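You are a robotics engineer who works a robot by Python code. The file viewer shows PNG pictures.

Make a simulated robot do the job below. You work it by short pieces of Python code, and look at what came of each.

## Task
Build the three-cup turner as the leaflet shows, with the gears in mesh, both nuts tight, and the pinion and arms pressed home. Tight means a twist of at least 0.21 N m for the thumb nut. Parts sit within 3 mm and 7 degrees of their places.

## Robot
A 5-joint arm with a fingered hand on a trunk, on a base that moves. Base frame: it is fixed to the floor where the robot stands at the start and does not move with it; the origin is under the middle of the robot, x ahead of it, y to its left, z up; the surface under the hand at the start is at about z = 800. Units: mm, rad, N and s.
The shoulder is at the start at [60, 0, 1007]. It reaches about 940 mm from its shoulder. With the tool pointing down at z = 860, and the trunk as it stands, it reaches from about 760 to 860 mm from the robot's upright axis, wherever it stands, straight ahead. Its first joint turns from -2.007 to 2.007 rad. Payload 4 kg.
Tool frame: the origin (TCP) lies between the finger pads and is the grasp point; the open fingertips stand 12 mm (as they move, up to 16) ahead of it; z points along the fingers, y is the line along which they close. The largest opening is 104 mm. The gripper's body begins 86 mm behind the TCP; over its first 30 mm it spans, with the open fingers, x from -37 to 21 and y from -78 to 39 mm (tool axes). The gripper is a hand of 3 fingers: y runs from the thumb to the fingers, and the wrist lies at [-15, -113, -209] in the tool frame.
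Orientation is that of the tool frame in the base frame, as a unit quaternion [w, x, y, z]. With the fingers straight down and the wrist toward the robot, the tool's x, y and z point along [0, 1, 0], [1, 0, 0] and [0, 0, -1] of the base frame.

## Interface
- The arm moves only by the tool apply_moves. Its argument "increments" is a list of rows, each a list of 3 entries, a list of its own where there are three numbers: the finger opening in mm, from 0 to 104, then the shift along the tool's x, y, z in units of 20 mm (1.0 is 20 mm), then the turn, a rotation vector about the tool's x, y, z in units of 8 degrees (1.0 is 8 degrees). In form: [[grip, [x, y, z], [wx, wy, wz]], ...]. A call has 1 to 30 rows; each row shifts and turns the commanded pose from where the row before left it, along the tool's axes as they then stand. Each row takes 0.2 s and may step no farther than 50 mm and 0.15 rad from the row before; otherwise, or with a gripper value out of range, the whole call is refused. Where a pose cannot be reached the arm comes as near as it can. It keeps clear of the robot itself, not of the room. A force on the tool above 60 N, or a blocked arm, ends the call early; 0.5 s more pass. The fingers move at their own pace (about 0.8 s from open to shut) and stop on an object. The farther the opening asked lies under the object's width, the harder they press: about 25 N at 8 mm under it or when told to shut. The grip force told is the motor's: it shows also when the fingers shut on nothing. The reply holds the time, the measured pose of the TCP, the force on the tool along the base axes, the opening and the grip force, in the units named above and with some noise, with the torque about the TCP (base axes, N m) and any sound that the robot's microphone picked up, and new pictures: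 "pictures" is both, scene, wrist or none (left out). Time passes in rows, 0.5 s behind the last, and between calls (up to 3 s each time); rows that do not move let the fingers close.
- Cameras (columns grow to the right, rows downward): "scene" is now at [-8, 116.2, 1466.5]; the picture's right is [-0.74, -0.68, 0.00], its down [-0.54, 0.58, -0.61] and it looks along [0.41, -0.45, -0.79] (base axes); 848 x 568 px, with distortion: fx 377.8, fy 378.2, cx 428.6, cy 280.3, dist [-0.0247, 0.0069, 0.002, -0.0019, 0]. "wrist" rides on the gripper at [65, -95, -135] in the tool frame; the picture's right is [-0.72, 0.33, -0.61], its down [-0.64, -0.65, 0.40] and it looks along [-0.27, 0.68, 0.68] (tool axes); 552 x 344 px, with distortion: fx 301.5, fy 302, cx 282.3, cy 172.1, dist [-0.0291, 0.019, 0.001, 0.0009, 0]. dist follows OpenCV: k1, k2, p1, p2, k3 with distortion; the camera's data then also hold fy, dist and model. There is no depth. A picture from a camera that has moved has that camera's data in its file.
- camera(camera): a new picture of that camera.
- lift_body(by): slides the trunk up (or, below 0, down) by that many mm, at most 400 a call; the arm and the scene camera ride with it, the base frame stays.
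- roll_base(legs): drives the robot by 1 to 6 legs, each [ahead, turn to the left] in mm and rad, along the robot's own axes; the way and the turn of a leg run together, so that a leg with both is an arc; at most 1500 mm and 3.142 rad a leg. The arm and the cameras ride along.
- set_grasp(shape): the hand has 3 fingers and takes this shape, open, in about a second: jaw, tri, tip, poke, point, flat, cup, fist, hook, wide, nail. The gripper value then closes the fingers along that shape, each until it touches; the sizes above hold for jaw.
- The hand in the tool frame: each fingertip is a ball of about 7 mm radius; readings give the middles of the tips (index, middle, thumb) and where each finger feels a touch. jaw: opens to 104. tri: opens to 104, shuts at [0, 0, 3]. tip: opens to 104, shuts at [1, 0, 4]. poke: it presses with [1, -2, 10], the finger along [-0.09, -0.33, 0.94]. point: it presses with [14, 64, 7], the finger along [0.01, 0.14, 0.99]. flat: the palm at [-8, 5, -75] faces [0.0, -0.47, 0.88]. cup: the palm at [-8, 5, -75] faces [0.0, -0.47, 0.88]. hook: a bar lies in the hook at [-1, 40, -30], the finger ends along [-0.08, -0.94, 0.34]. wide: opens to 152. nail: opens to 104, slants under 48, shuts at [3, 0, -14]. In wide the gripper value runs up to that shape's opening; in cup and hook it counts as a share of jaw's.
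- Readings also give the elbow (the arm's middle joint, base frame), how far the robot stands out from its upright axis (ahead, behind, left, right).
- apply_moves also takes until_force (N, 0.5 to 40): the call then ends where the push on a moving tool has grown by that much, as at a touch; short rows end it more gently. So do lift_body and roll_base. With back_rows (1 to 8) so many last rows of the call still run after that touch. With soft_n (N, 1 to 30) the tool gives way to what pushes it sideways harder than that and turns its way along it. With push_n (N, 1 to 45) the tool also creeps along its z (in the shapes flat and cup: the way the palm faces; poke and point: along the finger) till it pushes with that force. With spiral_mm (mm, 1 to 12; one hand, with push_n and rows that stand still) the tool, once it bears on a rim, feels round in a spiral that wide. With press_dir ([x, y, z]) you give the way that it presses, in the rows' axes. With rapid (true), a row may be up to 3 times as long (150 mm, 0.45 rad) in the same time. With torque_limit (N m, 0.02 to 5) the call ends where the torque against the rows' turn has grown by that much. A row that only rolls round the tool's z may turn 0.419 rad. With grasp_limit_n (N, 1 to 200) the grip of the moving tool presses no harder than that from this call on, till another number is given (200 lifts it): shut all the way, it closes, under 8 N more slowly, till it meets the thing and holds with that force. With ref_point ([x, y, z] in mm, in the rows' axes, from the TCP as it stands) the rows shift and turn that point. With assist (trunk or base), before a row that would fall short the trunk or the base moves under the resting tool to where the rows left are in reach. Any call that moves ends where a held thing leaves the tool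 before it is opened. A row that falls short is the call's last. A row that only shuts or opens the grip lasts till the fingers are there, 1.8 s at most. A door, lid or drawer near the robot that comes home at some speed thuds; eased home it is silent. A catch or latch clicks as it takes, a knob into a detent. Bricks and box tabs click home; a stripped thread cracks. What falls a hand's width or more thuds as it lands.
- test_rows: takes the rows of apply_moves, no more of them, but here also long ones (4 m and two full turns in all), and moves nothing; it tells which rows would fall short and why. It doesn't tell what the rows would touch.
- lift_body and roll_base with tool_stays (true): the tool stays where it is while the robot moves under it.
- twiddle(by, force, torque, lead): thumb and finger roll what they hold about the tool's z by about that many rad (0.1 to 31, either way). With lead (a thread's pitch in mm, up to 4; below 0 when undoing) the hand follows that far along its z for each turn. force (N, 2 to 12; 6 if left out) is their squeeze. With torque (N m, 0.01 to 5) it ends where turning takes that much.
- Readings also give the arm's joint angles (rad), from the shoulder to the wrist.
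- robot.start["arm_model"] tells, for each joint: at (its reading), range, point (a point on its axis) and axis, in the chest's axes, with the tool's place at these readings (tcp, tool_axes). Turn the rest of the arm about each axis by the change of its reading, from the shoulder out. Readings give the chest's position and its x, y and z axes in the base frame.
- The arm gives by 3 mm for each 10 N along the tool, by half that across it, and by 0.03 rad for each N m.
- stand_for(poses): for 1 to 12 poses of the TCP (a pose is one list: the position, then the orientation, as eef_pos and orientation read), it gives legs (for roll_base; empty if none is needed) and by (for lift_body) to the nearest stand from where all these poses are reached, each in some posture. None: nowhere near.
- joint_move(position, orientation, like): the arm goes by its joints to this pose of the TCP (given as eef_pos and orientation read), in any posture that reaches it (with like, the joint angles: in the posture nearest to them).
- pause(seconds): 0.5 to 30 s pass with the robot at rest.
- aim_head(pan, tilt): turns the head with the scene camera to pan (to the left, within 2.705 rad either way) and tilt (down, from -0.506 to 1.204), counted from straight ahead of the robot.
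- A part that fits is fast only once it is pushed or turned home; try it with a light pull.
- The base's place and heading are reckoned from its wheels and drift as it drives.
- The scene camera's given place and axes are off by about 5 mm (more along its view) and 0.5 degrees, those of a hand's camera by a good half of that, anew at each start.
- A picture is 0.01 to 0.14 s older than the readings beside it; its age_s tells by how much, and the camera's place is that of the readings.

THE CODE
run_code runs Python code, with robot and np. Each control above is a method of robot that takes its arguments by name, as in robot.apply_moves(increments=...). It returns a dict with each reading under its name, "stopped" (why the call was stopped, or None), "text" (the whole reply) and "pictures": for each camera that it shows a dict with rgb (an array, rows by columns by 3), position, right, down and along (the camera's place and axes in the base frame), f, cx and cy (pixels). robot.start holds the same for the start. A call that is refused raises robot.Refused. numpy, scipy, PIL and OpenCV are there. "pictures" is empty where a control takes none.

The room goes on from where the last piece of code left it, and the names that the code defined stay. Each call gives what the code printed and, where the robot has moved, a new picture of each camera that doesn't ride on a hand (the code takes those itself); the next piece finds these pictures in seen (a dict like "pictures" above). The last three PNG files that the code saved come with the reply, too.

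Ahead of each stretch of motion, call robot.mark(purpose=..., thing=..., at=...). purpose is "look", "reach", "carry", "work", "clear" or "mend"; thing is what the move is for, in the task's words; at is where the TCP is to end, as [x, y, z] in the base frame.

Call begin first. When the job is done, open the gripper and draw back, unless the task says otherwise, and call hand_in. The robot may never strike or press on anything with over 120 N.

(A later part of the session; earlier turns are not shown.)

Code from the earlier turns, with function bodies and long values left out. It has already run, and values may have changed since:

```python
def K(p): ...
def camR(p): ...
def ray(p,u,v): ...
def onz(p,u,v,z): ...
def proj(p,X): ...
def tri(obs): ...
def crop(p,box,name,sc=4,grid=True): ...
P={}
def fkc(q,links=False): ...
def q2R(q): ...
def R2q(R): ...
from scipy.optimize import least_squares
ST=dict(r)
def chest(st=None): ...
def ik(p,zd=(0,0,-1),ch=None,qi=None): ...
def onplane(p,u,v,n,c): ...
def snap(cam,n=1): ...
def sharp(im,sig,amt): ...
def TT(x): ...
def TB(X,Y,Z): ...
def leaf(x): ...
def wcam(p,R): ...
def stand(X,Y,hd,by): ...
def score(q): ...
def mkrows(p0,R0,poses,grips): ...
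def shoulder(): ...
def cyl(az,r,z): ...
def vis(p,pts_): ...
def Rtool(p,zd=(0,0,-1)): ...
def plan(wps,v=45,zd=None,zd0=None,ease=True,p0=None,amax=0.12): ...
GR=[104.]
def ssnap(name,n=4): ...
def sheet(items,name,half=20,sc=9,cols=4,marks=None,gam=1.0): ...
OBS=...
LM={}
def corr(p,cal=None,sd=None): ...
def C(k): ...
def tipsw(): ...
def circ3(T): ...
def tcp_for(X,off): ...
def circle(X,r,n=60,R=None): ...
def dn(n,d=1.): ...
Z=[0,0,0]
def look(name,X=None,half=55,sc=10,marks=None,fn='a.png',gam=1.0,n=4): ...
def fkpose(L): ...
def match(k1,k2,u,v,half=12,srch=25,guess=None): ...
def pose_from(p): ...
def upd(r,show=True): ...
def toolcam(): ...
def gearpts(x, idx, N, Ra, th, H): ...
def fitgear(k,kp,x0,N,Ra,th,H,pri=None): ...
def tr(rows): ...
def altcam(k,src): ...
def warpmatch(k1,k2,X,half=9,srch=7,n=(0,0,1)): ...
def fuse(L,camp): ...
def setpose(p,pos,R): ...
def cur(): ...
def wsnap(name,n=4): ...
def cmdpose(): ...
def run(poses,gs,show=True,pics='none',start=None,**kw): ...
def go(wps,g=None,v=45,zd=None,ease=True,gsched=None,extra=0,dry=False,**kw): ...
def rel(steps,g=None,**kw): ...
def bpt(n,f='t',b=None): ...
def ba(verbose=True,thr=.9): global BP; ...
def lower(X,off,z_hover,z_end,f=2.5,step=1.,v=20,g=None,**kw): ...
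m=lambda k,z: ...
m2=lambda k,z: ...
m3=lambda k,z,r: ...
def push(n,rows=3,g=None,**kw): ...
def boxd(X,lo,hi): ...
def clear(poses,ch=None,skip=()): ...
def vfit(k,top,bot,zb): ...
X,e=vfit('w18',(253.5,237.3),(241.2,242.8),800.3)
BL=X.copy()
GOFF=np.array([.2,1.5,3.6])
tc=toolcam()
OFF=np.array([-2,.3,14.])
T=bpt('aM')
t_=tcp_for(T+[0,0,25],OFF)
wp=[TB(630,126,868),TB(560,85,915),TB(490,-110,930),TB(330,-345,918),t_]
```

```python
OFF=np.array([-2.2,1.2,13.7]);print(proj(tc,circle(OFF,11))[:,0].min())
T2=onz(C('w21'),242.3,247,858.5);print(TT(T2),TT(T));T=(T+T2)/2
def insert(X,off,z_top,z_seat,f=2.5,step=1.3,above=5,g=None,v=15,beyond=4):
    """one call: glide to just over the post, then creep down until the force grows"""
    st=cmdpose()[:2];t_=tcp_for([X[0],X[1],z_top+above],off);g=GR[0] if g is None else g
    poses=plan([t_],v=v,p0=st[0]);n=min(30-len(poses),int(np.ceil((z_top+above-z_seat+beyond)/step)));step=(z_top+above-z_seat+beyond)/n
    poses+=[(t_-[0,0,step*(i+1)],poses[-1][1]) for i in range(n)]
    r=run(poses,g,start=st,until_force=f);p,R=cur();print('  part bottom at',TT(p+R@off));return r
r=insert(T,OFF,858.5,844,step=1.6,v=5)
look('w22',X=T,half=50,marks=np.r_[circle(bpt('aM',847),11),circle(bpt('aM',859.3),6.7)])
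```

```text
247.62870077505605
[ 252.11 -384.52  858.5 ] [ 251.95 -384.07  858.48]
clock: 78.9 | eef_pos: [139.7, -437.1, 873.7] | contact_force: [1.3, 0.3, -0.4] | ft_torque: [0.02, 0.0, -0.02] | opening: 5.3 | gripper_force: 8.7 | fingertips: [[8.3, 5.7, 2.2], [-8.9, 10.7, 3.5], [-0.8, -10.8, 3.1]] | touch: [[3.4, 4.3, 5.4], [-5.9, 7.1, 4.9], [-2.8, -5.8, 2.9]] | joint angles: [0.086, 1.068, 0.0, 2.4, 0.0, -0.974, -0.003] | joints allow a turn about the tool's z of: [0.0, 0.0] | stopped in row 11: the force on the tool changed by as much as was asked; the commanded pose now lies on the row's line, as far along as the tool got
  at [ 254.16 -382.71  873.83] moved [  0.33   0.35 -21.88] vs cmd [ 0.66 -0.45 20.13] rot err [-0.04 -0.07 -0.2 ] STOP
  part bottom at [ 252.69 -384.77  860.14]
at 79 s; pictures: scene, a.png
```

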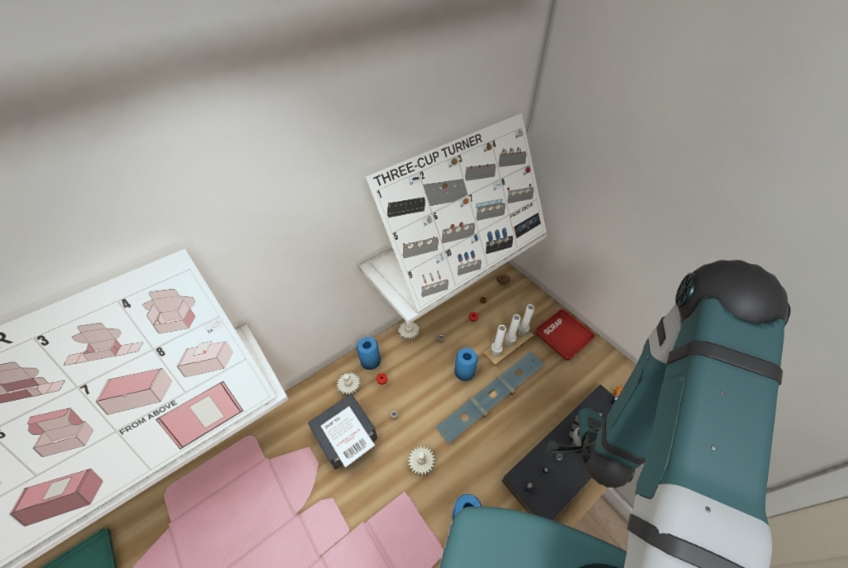

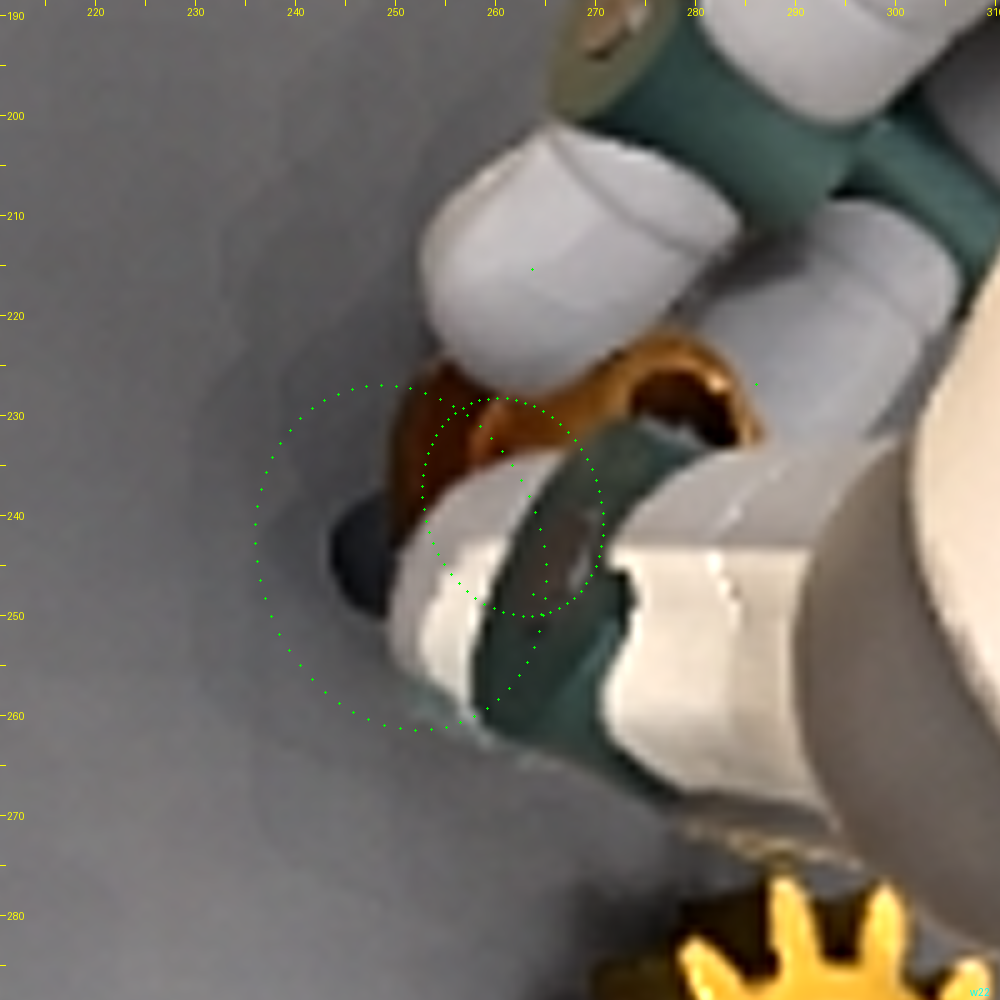

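```python
r=push(6,spiral_mm=3)
p,R=cur();print(TT(p+R@OFF))
look('w23',X=T,half=50,marks=np.r_[circle(bpt('aM',847),11),circle(bpt('aM',859.3),6.7)])
```

```text
clock: 83.7 | eef_pos: [139.8, -436.7, 860.3] | contact_force: [-0.6, 0.5, 1.2] | mean force: [0.85, 0.92, 2.19] | ft_torque: [-0.03, 0.02, -0.01] | opening: 4.7 | gripper_force: 8.8 | fingertips: [[8.3, 5.7, 2.2], [-8.9, 9.9, 2.9], [0.8, -10.2, 2.2]] | touch: [[3.4, 3.8, 4.8], [-6.5, 6.4, 5.1], [-1.3, -6.1, 2.7]] | joint angles: [0.082, 1.122, 0.0, 2.372, 0.0, -1.005, 0.002] | joints allow a turn about the tool's z of: [0.0, 0.0] | the tool went since the first touch: [0.5, 1.2, -12.8] | stopped in row 3: it sank and bears again, or is held from two sides; the commanded pose is now the measured one
  at [ 254.27 -381.19  859.71] moved [  0.11   1.52 -14.12]
[ 252.87 -383.32  846.02]
at 84 s; pictures: scene, a.png
```

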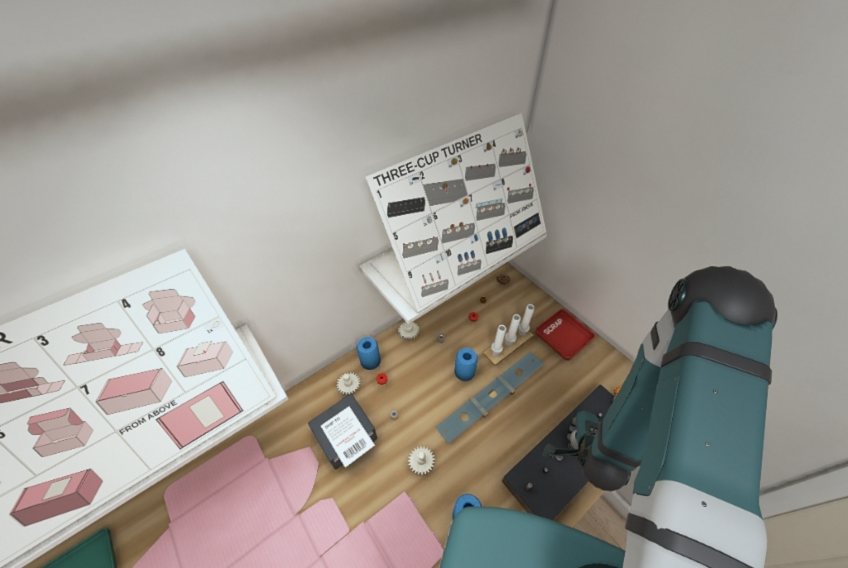

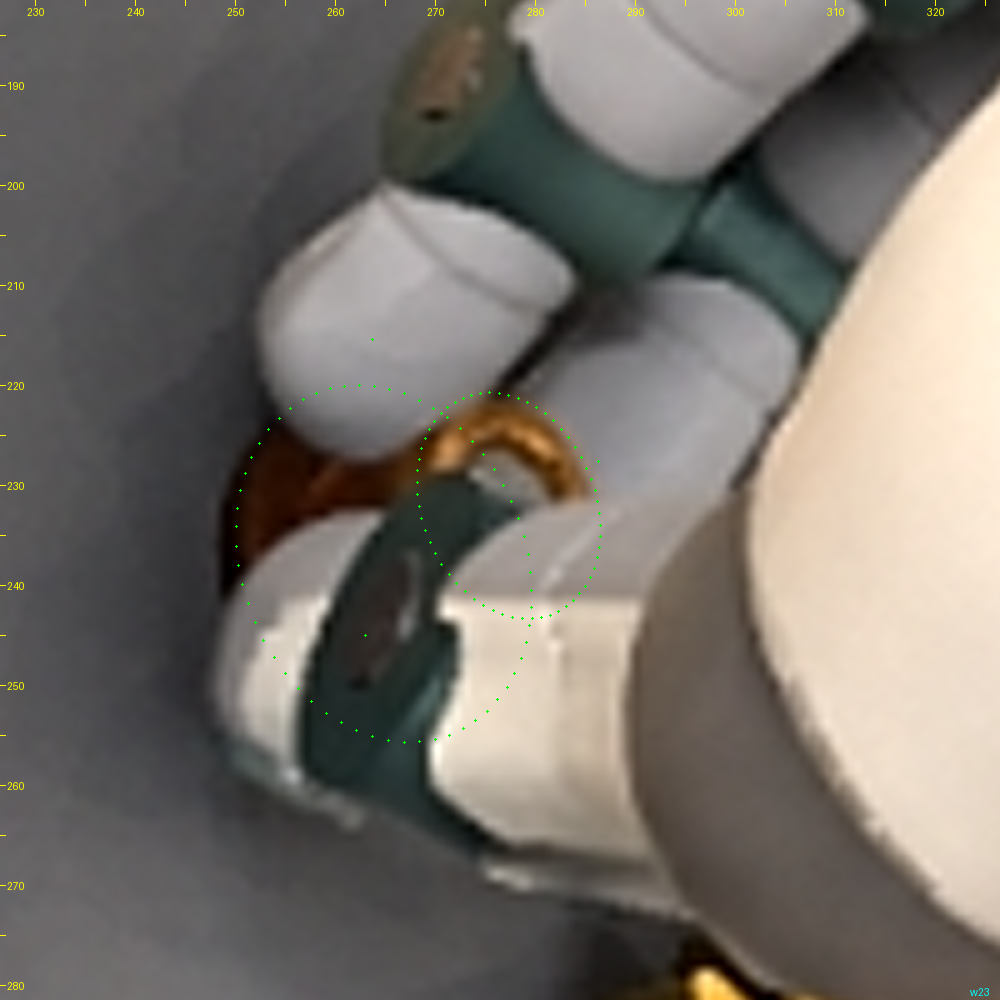

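```python
BR=LM['bushR'].copy();c_,Rc=chest();ch2=(c_-[0,0,150],Rc)
def plan_ch(wps,ch,p0,v=15):
    global ST
    old=ST;ST=dict(ST);ST['chest position']=list(ch[0]);cur()
    try: return plan(wps,v=v,p0=p0)
    finally: ST=old
cur()
print(clear(plan_ch([TB(600,-462,955),TB(655,-503,872),TB(700,-538,830),TB(712,-547,813)],ch2,TB(490,-385,960)),ch2))
robot.mark(purpose='clear',thing='bushing',at=[float(x) for x in cur()[0]+[0,0,35]])
r=rel([Z,[0,0,8],[0,0,18],[0,0,10]],g=26)
look('w24',X=T,half=40,marks=np.r_[circle(bpt('aM',847),11),circle(bpt('aM',859.3),6.7)])
robot.mark(purpose='reach',thing='bushing',at=[float(x) for x in BR])
go([TB(350,-392,935),TB(490,-385,960)],g=28)
r=upd(robot.lift_body(by=-150,tool_stays=True));print(r['chest position'],TT(cur()[0]))
```

```text
{'arms': (18, 0, [567.0, -439.0, 958.0]), 'shelfR': (7, 5, [603.0, -464.0, 954.0])}
clock: 84.9 | eef_pos: [139.4, -435.4, 897.2] | contact_force: [-0.8, 0.5, 0.7] | ft_torque: [-0.01, -0.05, 0.02] | opening: 25.8 | gripper_force: 0.1 | fingertips: [[8.3, 19.1, 3.3], [-7.8, 19.6, 3.6], [0.1, -21.3, 3.1]] | joint angles: [0.084, 0.993, 0.0, 2.45, 0.0, -0.948, -0.002] | joints allow a turn about the tool's z of: [0.0, 0.0]
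  at [ 253.19 -380.46  895.8 ] moved [-1.08  0.73 36.09] vs cmd [-1.15  0.8  -0.07] rot err [-0.04 -0.09 -0.02] 
clock: 87.1 | eef_pos: [367.0, -501.9, 960.6] | contact_force: [-0.9, 0.1, 0.6] | ft_torque: [-0.01, -0.01, 0.02] | opening: 27.1 | gripper_force: 0.1 | fingertips: [[9.4, 21.1, 4.6], [-8.6, 21.4, 4.5], [0.3, -22.2, 3.7]] | joint angles: [-0.349, 0.819, 0.0, 2.08, 0.0, -0.403, 0.005] | joints allow a turn about the tool's z of: [0.0, 0.0]
  at [ 490.71 -383.99  960.73] moved [237.53  -3.53  64.93] vs cmd [0.71 1.01 0.73] rot err [-0.05  0.18  0.07] 
clock: 90.0 | eef_pos: [367.5, -502.2, 962.1] | contact_force: [-0.3, 0.3, 0.1] | ft_torque: [0.0, 0.0, 0.03] | opening: 27.1 | gripper_force: 0.1 | fingertips: [[9.4, 21.1, 4.6], [-8.6, 21.4, 4.5], [0.3, -22.2, 3.7]] | joint angles: [-0.349, 0.41, 0.0, 2.154, 0.0, -0.07, 0.005]
[48.5, -35.3, 1150.8] [ 489.89 -383.43  961.87]
at 90 s; pictures: scene, a.png
```

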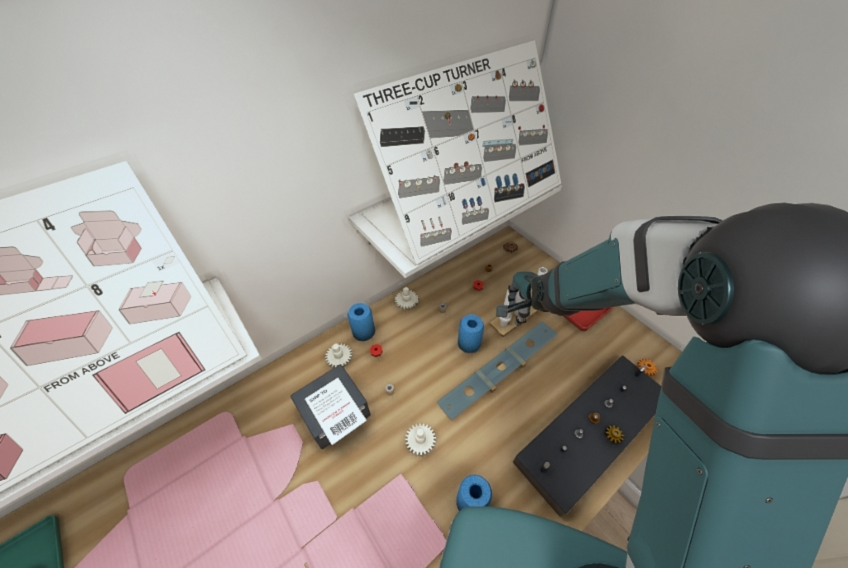

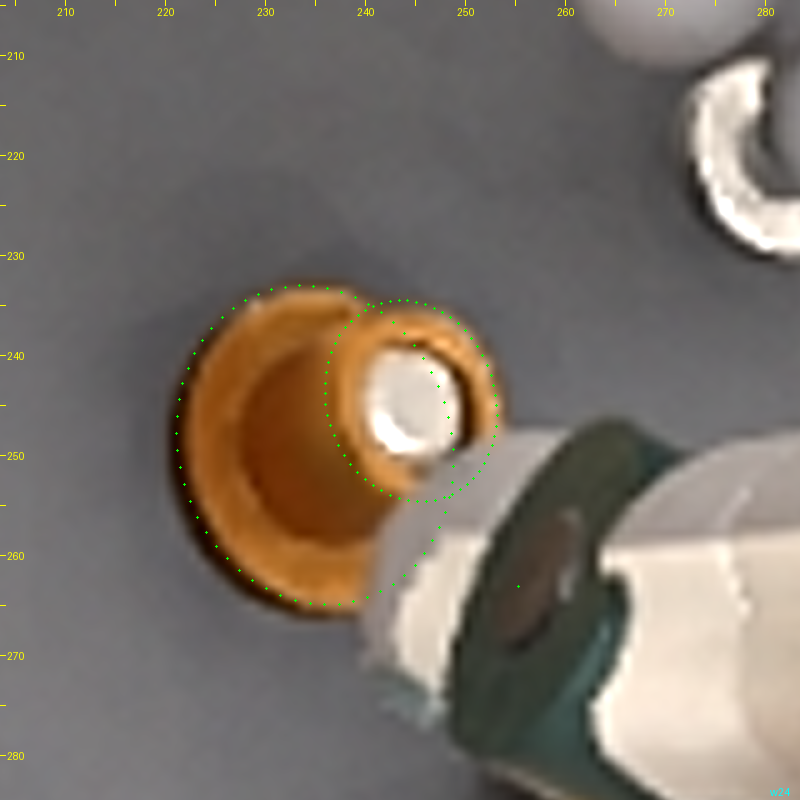

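```python
wsnap('w25');ssnap('s7');crop(P['w25'],(0,0,552,344),'a.png',2.6)
for wp in ([TB(565,-395,935),TB(630,-440,880),TB(680,-510,836),TB(709,-545,828)],[TB(565,-390,925),TB(630,-440,870),TB(680,-510,832),TB(709,-545,828)]):
    print(clear(plan(wp,v=12)))
```

```text
{'arms': (11, 4, [617.0, -431.0, 891.0]), 'shelfR': (12, 10, [709.0, -545.0, 828.0])}
{'arms': (8, 4, [618.0, -430.0, 879.0]), 'foam1': (40, 2, [604.0, -418.0, 892.0]), 'shelfR': (12, 10, [709.0, -545.0, 828.0])}
at 90 s; pictures: a.png
```

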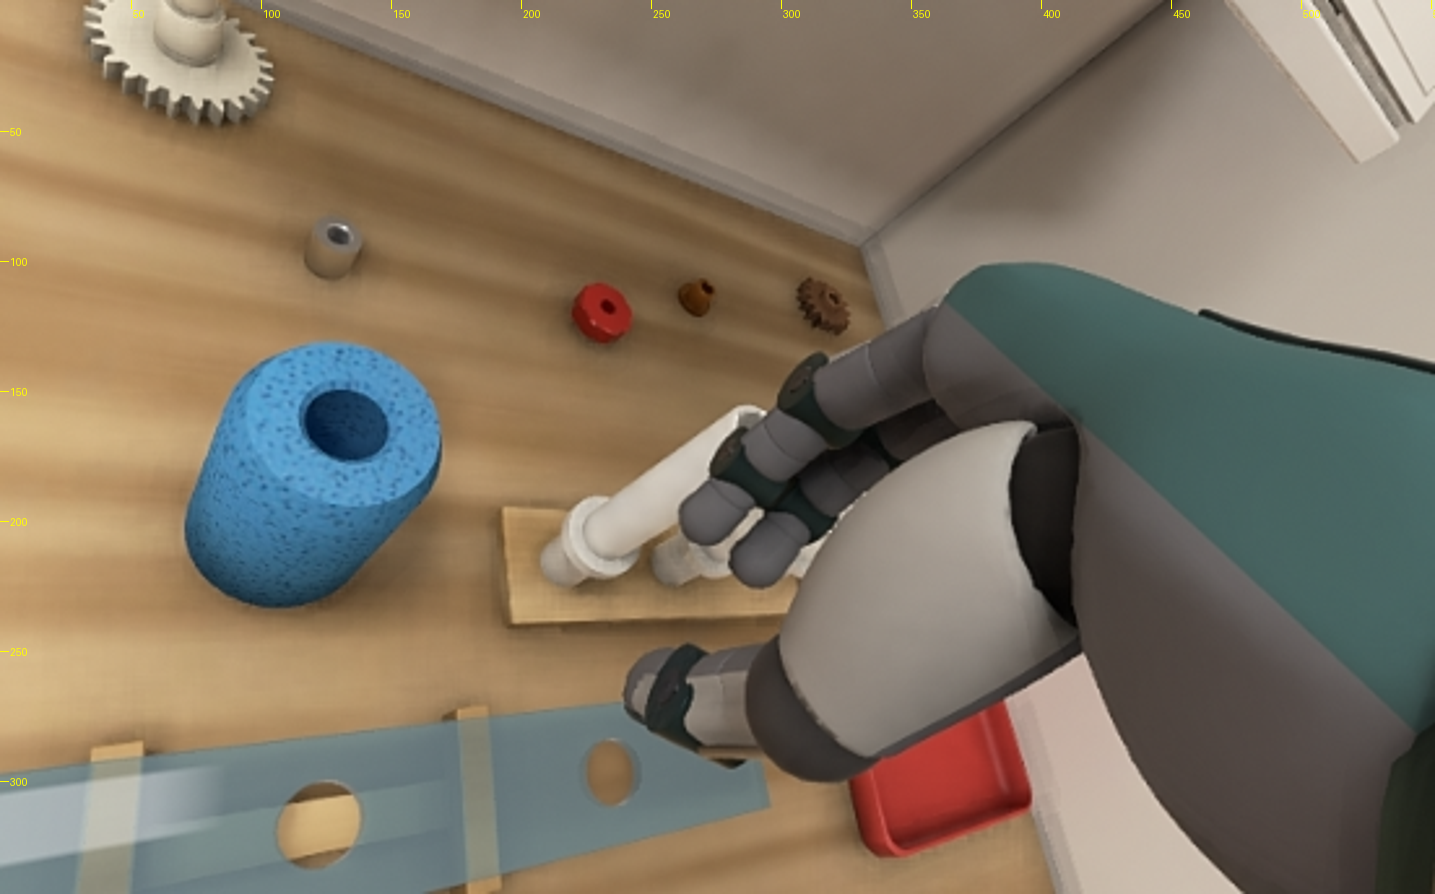

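```python
OBS['bushR'].append(('w25',271.7,110));OBS['nutR'].append(('w25',233.7,117.3));OBS['sp2'].append(('w25',129.3,89.5));OBS['foam1'].append(('w25',132.5,162.3))
for n in ('bushR','nutR','sp2','foam1'):
    X,e=tri([(C(k),u,v) for k,u,v in OBS[n]]);print(n,TT(X));LM[n]=X
BR=onz(C('w25'),271.7,110,815);print(TT(BR))
def fastclear(p):
    sh=shoulder();d=p-sh;rr=np.hypot(*d[:2]);a=np.arctan2(d[1],d[0])-np.arcsin(15.1/rr)
    y=np.array([np.cos(a),np.sin(a),0]);R=np.c_[[-y[1],y[0],0],y,[0,0,-1]]
    return p,R
best=[]
for w1 in ([570,-392,938],[575,-395,945],[580,-385,935]):
  for w2 in ([630,-435,895],[640,-440,890],[645,-425,880],[635,-455,905]):
    for w3 in ([680,-500,845],[685,-490,838]):
        wp=[TB(*w1),TB(*w2),TB(*w3),TB(704,-540,830)];cl=clear(plan(wp,v=20)[:-3]);best.append((min([v[0] for v in cl.values()]+[40]),w1,w2,w3,cl))
best.sort(key=lambda x:-x[0]);print(best[:3])
```

```text
bushR [ 710.11 -546.4   814.81]
nutR [ 681.89 -476.57  812.8 ]
sp2 [ 683.55 -345.91  818.67]
foam1 [ 562.76 -329.04  887.29]
[ 709.5  -546.44  815.  ]
[(16, [570, -392, 938], [630, -435, 895], [680, -500, 845], {'arms': (16, 2, [613.0, -422.0, 908.0]), 'shelfR': (16, 10, [687.0, -511.0, 840.0])}), (16, [570, -392, 938], [630, -435, 895], [685, -490, 838], {'arms': (17, 2, [609.0, -419.0, 912.0]), 'shelfR': (16, 10, [695.0, -508.0, 833.0])}), (16, [570, -392, 938], [640, -440, 890], [680, -500, 845], {'arms': (17, 0, [586.0, -403.0, 929.0]), 'shelfR': (16, 10, [687.0, -511.0, 840.0])})]
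at 90 s; pictures: none, as the robot has not moved
```

```python
BR=TB(709.8,-546.4,815)
go([TB(570,-392,938),TB(630,-435,895),TB(680,-500,845),TB(706,-543,829)],g=28,v=30,extra=1)
look('w26',X=BR,half=40,marks=np.r_[circle(BR,6.7),circle(BR-[0,0,13],11)])
```

```text
clock: 93.0 | eef_pos: [529.6, -715.1, 829.4] | contact_force: [0.1, -0.1, 0.6] | ft_torque: [-0.02, 0.0, -0.02] | opening: 27.1 | gripper_force: 0.1 | fingertips: [[9.4, 21.1, 4.6], [-8.6, 21.4, 4.5], [0.3, -22.2, 3.7]] | joint angles: [-0.365, 1.347, 0.0, 0.763, 0.0, 0.387, -0.003] | joints allow a turn about the tool's z of: [0.0, 0.0]
  at [ 704.16 -543.72  830.07] moved [ 214.26 -160.29 -131.8 ] vs cmd [-1.84 -0.72  1.07] rot err [ 0.08 -0.14 -0.02]
at 93 s; pictures: scene, a.png
```

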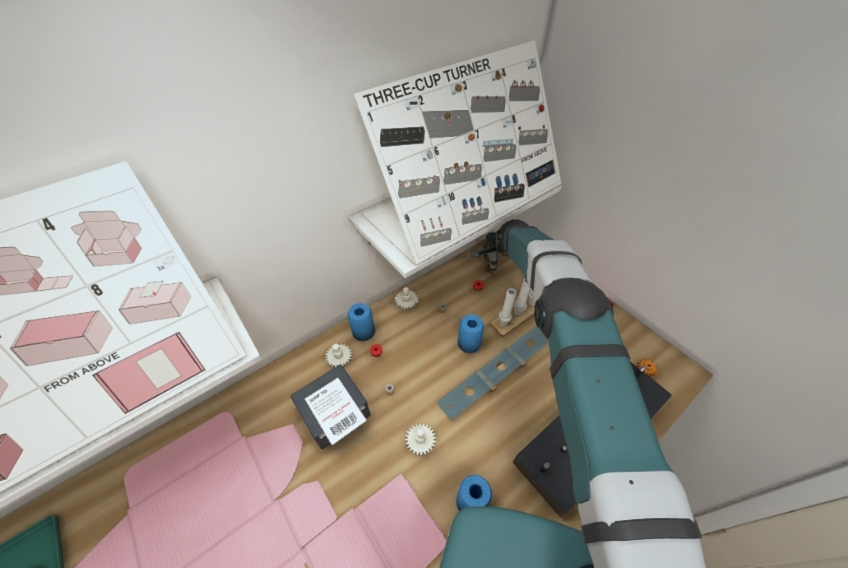

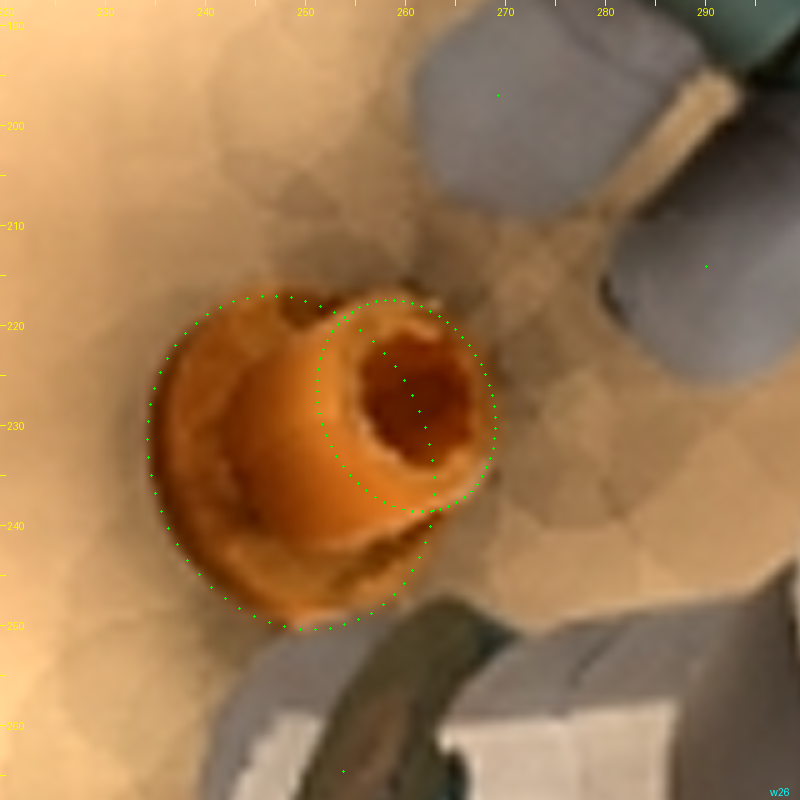

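```python
X=onz(C('w26'),260.8,227.5,815);print(TT(X));BR=X.copy()
go([tcp_for([X[0],X[1],820],GOFF),tcp_for([X[0],X[1],810.5],GOFF)],v=10,g=28,until_force=3)
r=rel([Z,Z],g=0,grasp_limit_n=9);zg=cur()[0][2]
wsnap('w27')
robot.mark(purpose='carry',thing='bushing',at=[float(x) for x in bpt('aR')])
r=rel([Z,[0,0,2],[0,0,5],TB(-4,4,6),TB(-8,8,4)],g=0)
look('w28',half=40);print(circ3(np.array(ST['fingertips'])))
```

```text
[ 710.12 -546.8   815.  ]
clock: 94.5 | eef_pos: [532.3, -719.8, 815.0] | contact_force: [-0.8, 0.0, 0.1] | ft_torque: [-0.02, -0.03, -0.04] | opening: 27.1 | gripper_force: 0.1 | fingertips: [[9.4, 21.1, 4.6], [-8.6, 21.4, 4.5], [0.3, -22.2, 3.7]] | joint angles: [-0.365, 1.414, 0.0, 0.674, 0.0, 0.407, -0.005] | joints allow a turn about the tool's z of: [0.0, 0.0]
  at [ 708.51 -547.19  814.5 ] moved [  4.35  -3.47 -15.57] vs cmd [-0.31 -1.17  0.4 ] rot err [-0.02 -0.16 -0.11] 
clock: 96.0 | eef_pos: [532.0, -719.3, 814.7] | contact_force: [-0.8, -0.3, 1.4] | ft_torque: [-0.01, 0.06, -0.03] | opening: 6.6 | gripper_force: 9.0 | fingertips: [[9.4, 10.6, 4.5], [-8.8, 11.1, 4.4], [-0.3, -11.0, 2.7]] | touch: [[7.0, 6.2, 3.3], [-5.0, 8.8, 10.7], [-0.6, -5.4, 4.5]] | joint angles: [-0.365, 1.412, 0.0, 0.681, 0.0, 0.403, -0.005] | joints allow a turn about the tool's z of: [0.0, 0.0]
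  at [ 707.56 -546.47  814.4 ] moved [-0.94  0.72 -0.1 ] vs cmd [-1.03 -0.44  0.12] rot err [-0.01 -0.18 -0.14] 
clock: 97.5 | eef_pos: [522.8, -703.3, 829.4] | contact_force: [0.4, -0.4, 0.1] | ft_torque: [-0.02, 0.01, 0.01] | opening: 5.2 | gripper_force: 5.9 | fingertips: [[10.9, 10.4, 4.3], [-8.9, 7.5, 3.2], [-0.2, -9.5, 3.3]] | touch: [[6.7, 7.5, 4.3], [-4.0, 6.0, 3.6], [-0.4, -4.4, 3.3]] | joint angles: [-0.367, 1.286, 0.0, 0.89, 0.0, 0.318, -0.002] | joints allow a turn about the tool's z of: [0.0, 0.0]
  at [ 695.03 -534.31  829.9 ] moved [-12.53  12.15  15.5 ] vs cmd [-1.63 -0.21 -1.46] rot err [-0.09 -0.11  0.03] 
(array([1.97, 2.34]), np.float64(12.033091386782775))
at 97 s; pictures: scene, a.png
```

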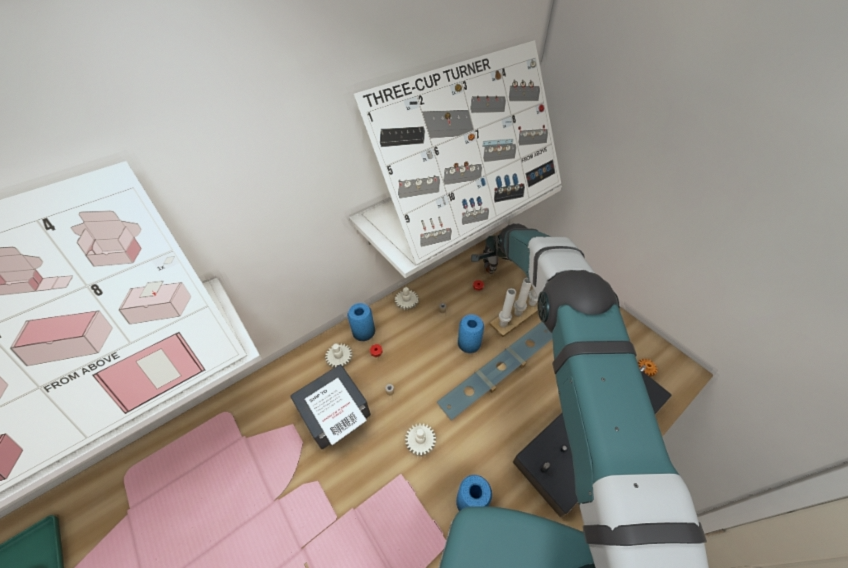

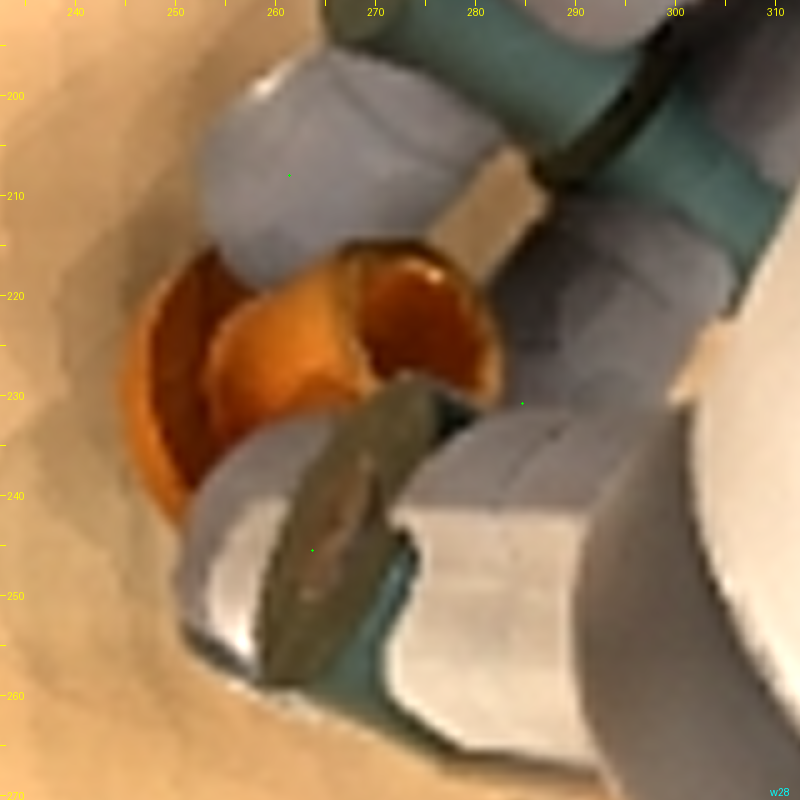

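```python
for z in (-2,-1,0): print(onz(tc,274.7,223.7,z))
OFF=np.array([1.6,3,14.5]);T=bpt('aR');t_=tcp_for(T+[0,0,25],OFF)
wp=[TB(678,-498,847),TB(630,-435,897),TB(570,-392,940),TB(470,-400,945),TB(310,-470,918),t_]
print(clear(plan(wp,v=15)))
go(wp,g=0,v=40,extra=1)
look('w29',X=T+[0,0,15],half=50,marks=np.r_[circle(T,4)]);print(circ3(np.array(ST['fingertips'])))
```

```text
[ 1.69  3.04 -2.  ]
[ 1.22  3.78 -1.  ]
[0.75 4.52 0.  ]
{'shelfR': (17, 10, [687.0, -516.0, 838.0]), 'arms': (17, 2, [611.0, -420.0, 914.0])}
clock: 100.6 | eef_pos: [229.0, -533.0, 929.3] | contact_force: [-0.3, 0.8, -0.3] | ft_torque: [0.0, -0.01, -0.02] | opening: 0.1 | gripper_force: 7.5 | fingertips: [[9.0, 4.2, 3.9], [-9.9, 4.2, 4.3], [0.8, -6.6, 2.1]] | joint angles: [-0.066, 0.417, 0.0, 2.295, 0.0, -0.22, 0.003] | joints allow a turn about the tool's z of: [0.0, 0.0] | heard: thud | stopped in row 14: the held thing left the tool; the commanded pose is now the measured one
  at [ 365.9  -449.4   929.91] moved [-329.14   84.91  100.01] vs cmd [119.04  32.62  31.93] rot err [ -0.19   0.06 -14.92] STOP
(array([-0.45,  2.86]), np.float64(9.544246690559744))
at 101 s; pictures: scene, a.png
```

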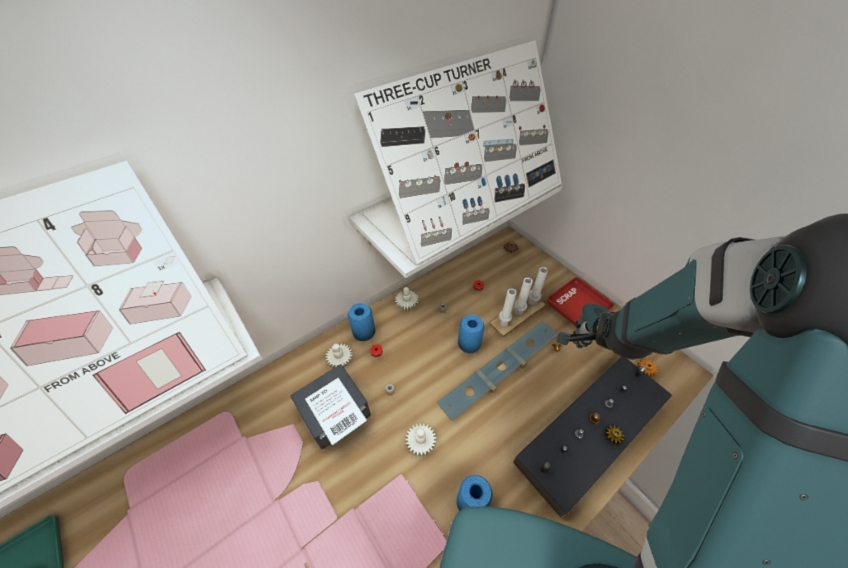

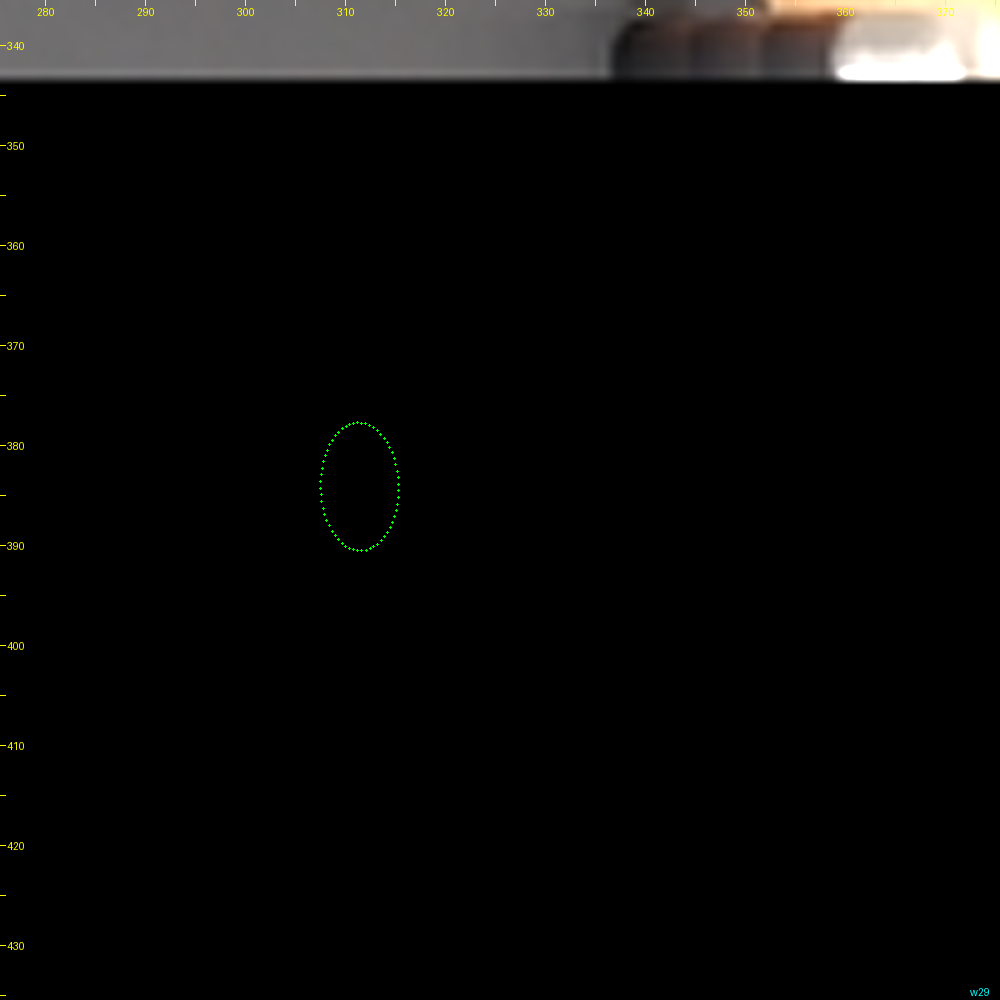

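```python
robot.mark(purpose='mend',thing='bushing',at=[float(x) for x in TB(420,-480,815)])
ssnap('s8a',2);r=upd(robot.pause(seconds=1));ssnap('s8',6);wsnap('w30');crop(P['w30'],(0,0,552,344),'a.png',2.6)
sheet([('s8a',556,347),('s8',556,347)],'b.png',half=30,sc=11)
```

```text
clock: 102.0 | eef_pos: [228.8, -531.3, 929.1] | contact_force: [-1.1, 0.6, -0.1] | mean force: [-0.43, -0.13, 0.01] | ft_torque: [0.02, 0.02, -0.01] | opening: 0.1 | gripper_force: 8.7 | fingertips: [[7.2, 4.4, 3.8], [-9.0, 2.6, 3.1], [-0.4, -3.8, 1.9]] | joint angles: [-0.068, 0.417, 0.0, 2.295, 0.0, -0.22, 0.005]
at 102 s; pictures: scene, a.png, b.png
```

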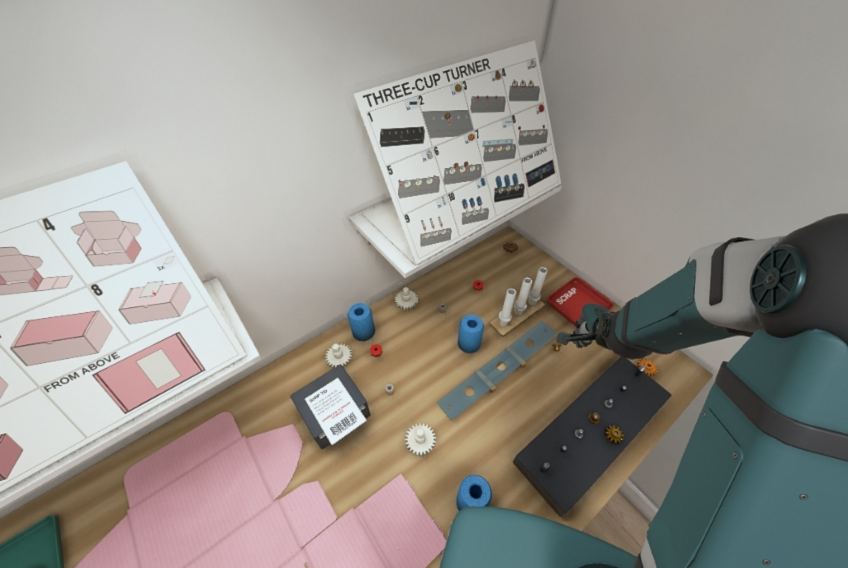

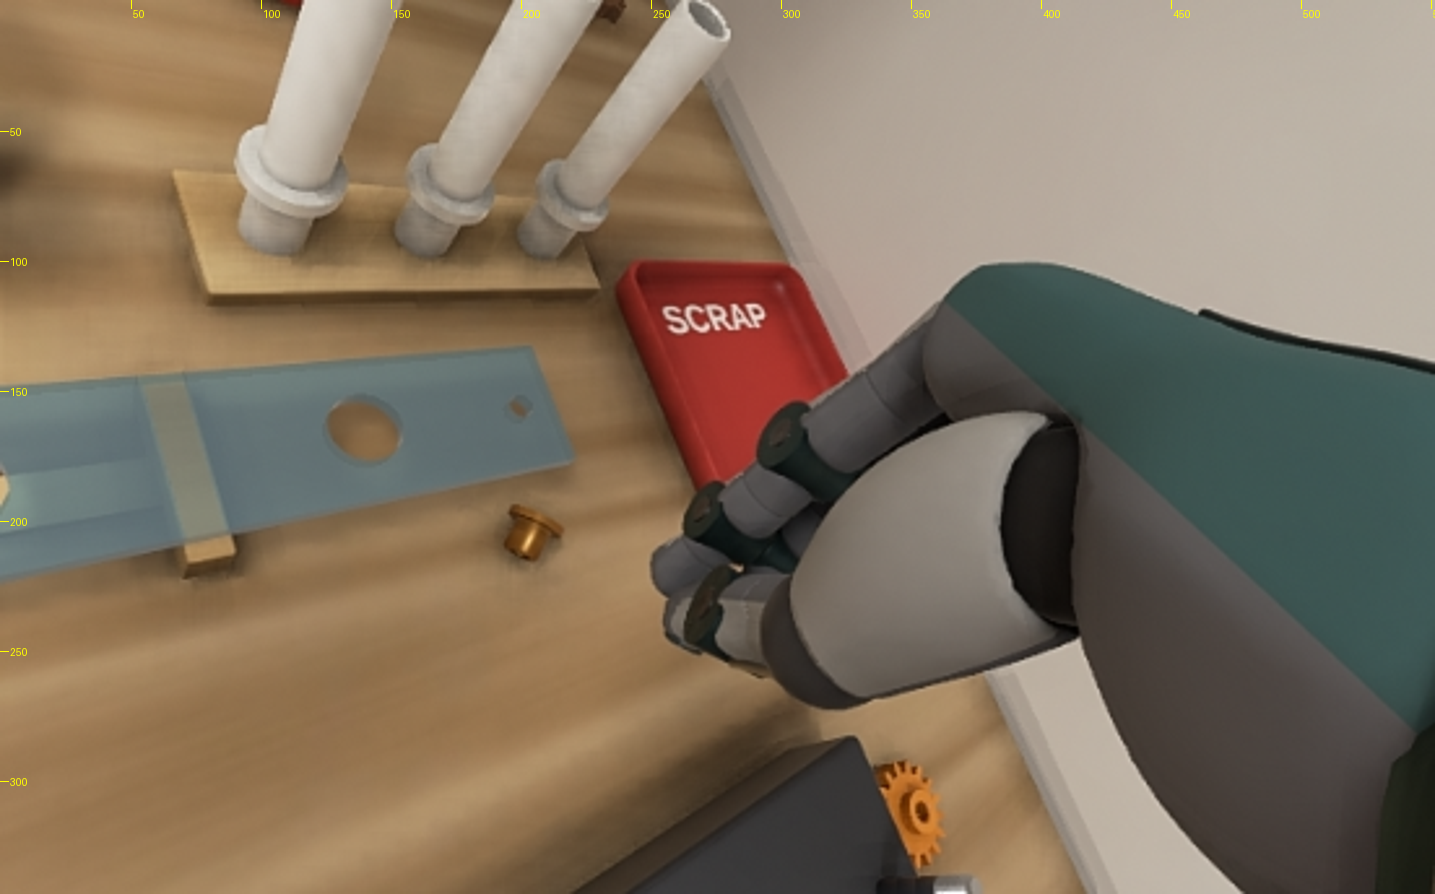

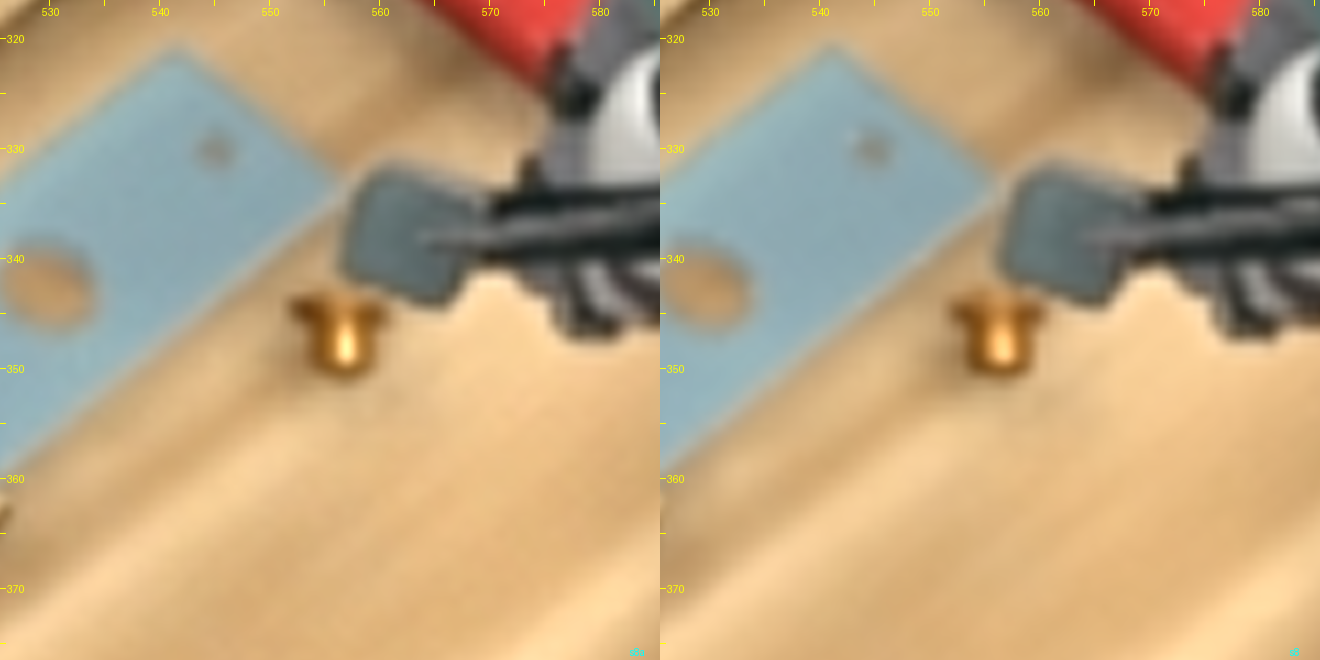

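```python
def lying(x,n=28):
    # x: flange-centre X,Y (table), heading of the sleeve->flange direction
    t=np.radians(18.8);h=TB(np.cos(x[2]),np.sin(x[2]),0);a=-h*np.cos(t)-np.array([0,0,np.sin(t)])  # flange -> sleeve end
    u=np.array([0,0,np.cos(t)])-h*np.sin(t);Rb=np.c_[u,np.cross(a,u),a];c=TB(x[0],x[1],799.5+11*np.cos(t)+3*np.sin(t))
    return np.r_[circle(c,11,n,Rb),circle(c+3*a,11,n,Rb),circle(c+3*a,6.75,n,Rb),circle(c+15.5*a,6.75,n,Rb)],c,a
c=C('w30');A=onz(c,205.8,200.3,810.5);B=onz(c,201,211.5,805.8);print(TT(A),TT(B));d=TT(A-B);x=np.r_[TT(A)[:2],np.arctan2(d[1],d[0])];print(np.degrees(x[2]))
d=TT(A-shoulder());print('azimuth',np.degrees(np.arctan2(d[1],d[0])),np.hypot(*d[:2]))
print('plate corners',TT(onz(c,220.5,175.5,819.5)),TT(onz(c,204,133,819.5)),TT(onz(c,90,203,819.5)))
sheet([('w30',204,204),('w30',204,204,proj(c,lying(x)[0])),('s8',556,347,proj(C('s8'),lying(x)[0]))],'a.png',half=18,sc=15)
```

```text
[ 419.13 -488.19  810.5 ] [ 410.88 -481.65  805.8 ]
-38.40228311283379
azimuth -51.58926488136477 531.4244875998182
plate corners [ 437.58 -508.83  819.5 ] [ 486.37 -510.2   819.5 ] [ 439.1  -392.17  819.5 ]
at 102 s; pictures: a.png
```

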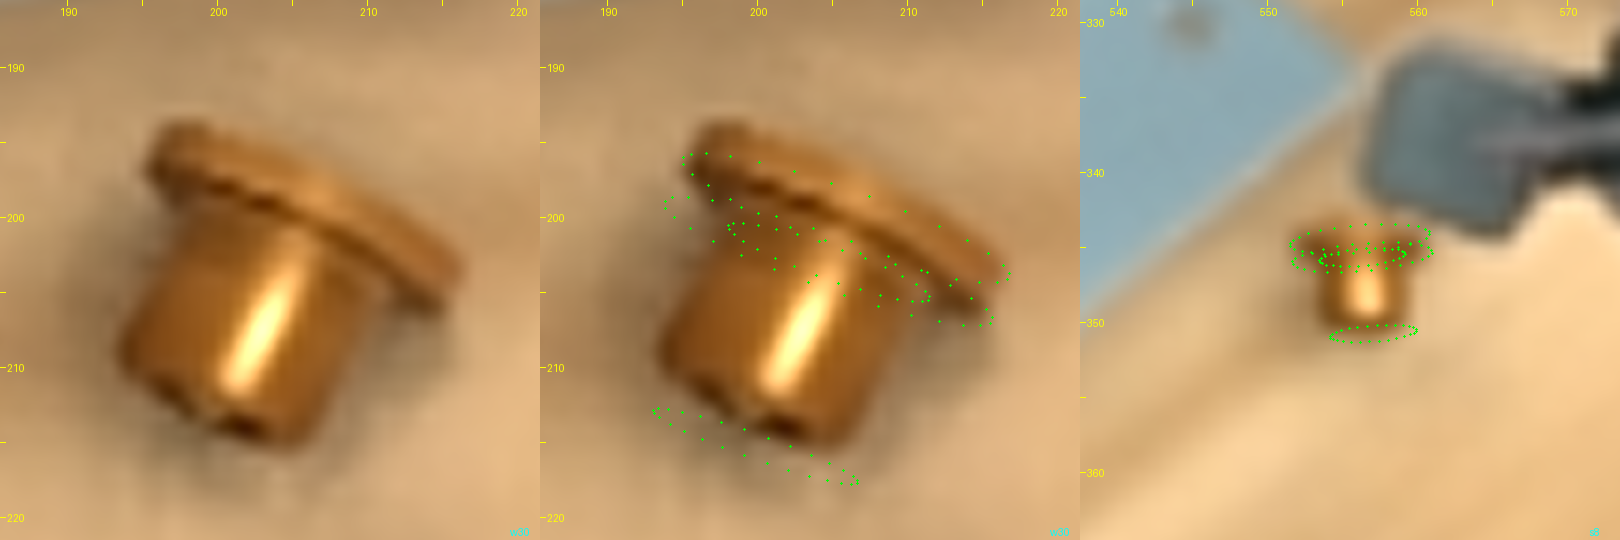

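```python
A=onz(C('w30'),206.5,198.8,810.9);LY=np.r_[TT(A)[:2],np.radians(-42)];print(LY)
def vland(x,w=12):
    _,c,a=lying(x);h=TB(np.cos(x[2]),np.sin(x[2]),0);t=np.radians(18.8);u=np.array([0,0,np.cos(t)])-h*np.sin(t);return c+w*a+10.4*u
VOFF=np.array([-.2,34.5,3.6]);V=vland(LY);print(TT(V))
go([tcp_for(V+[0,0,24],VOFF)],g=55,v=30,extra=1)
wsnap('w31');c=C('w31');u,v=proj(c,A)[0]
sheet([('w31',u,v),('w31',u,v,np.r_[proj(c,lying(LY)[0]),proj(c,tipsw())])],'a.png',half=32,sc=11)
```

```text
[ 420.29 -489.28   -0.73]
[ 409.36 -479.44  816.86]
clock: 103.4 | eef_pos: [251.0, -541.3, 844.3] | contact_force: [0.5, 1.0, -0.1] | ft_torque: [-0.01, -0.02, 0.04] | opening: 53.3 | gripper_force: 0.1 | fingertips: [[8.8, 35.0, 3.7], [-8.4, 34.2, 4.2], [0.4, -35.0, 3.2]] | joint angles: [-0.105, 0.696, 0.0, 2.192, 0.0, -0.389, -0.002] | joints allow a turn about the tool's z of: [0.0, 0.0]
  at [ 389.6  -452.32  844.33] moved [ 24.02  -3.33 -85.7 ] vs cmd [ 0.61 -0.72 -0.12] rot err [ 0.18 -0.03 -0.15]
at 103 s; pictures: scene, a.png
```

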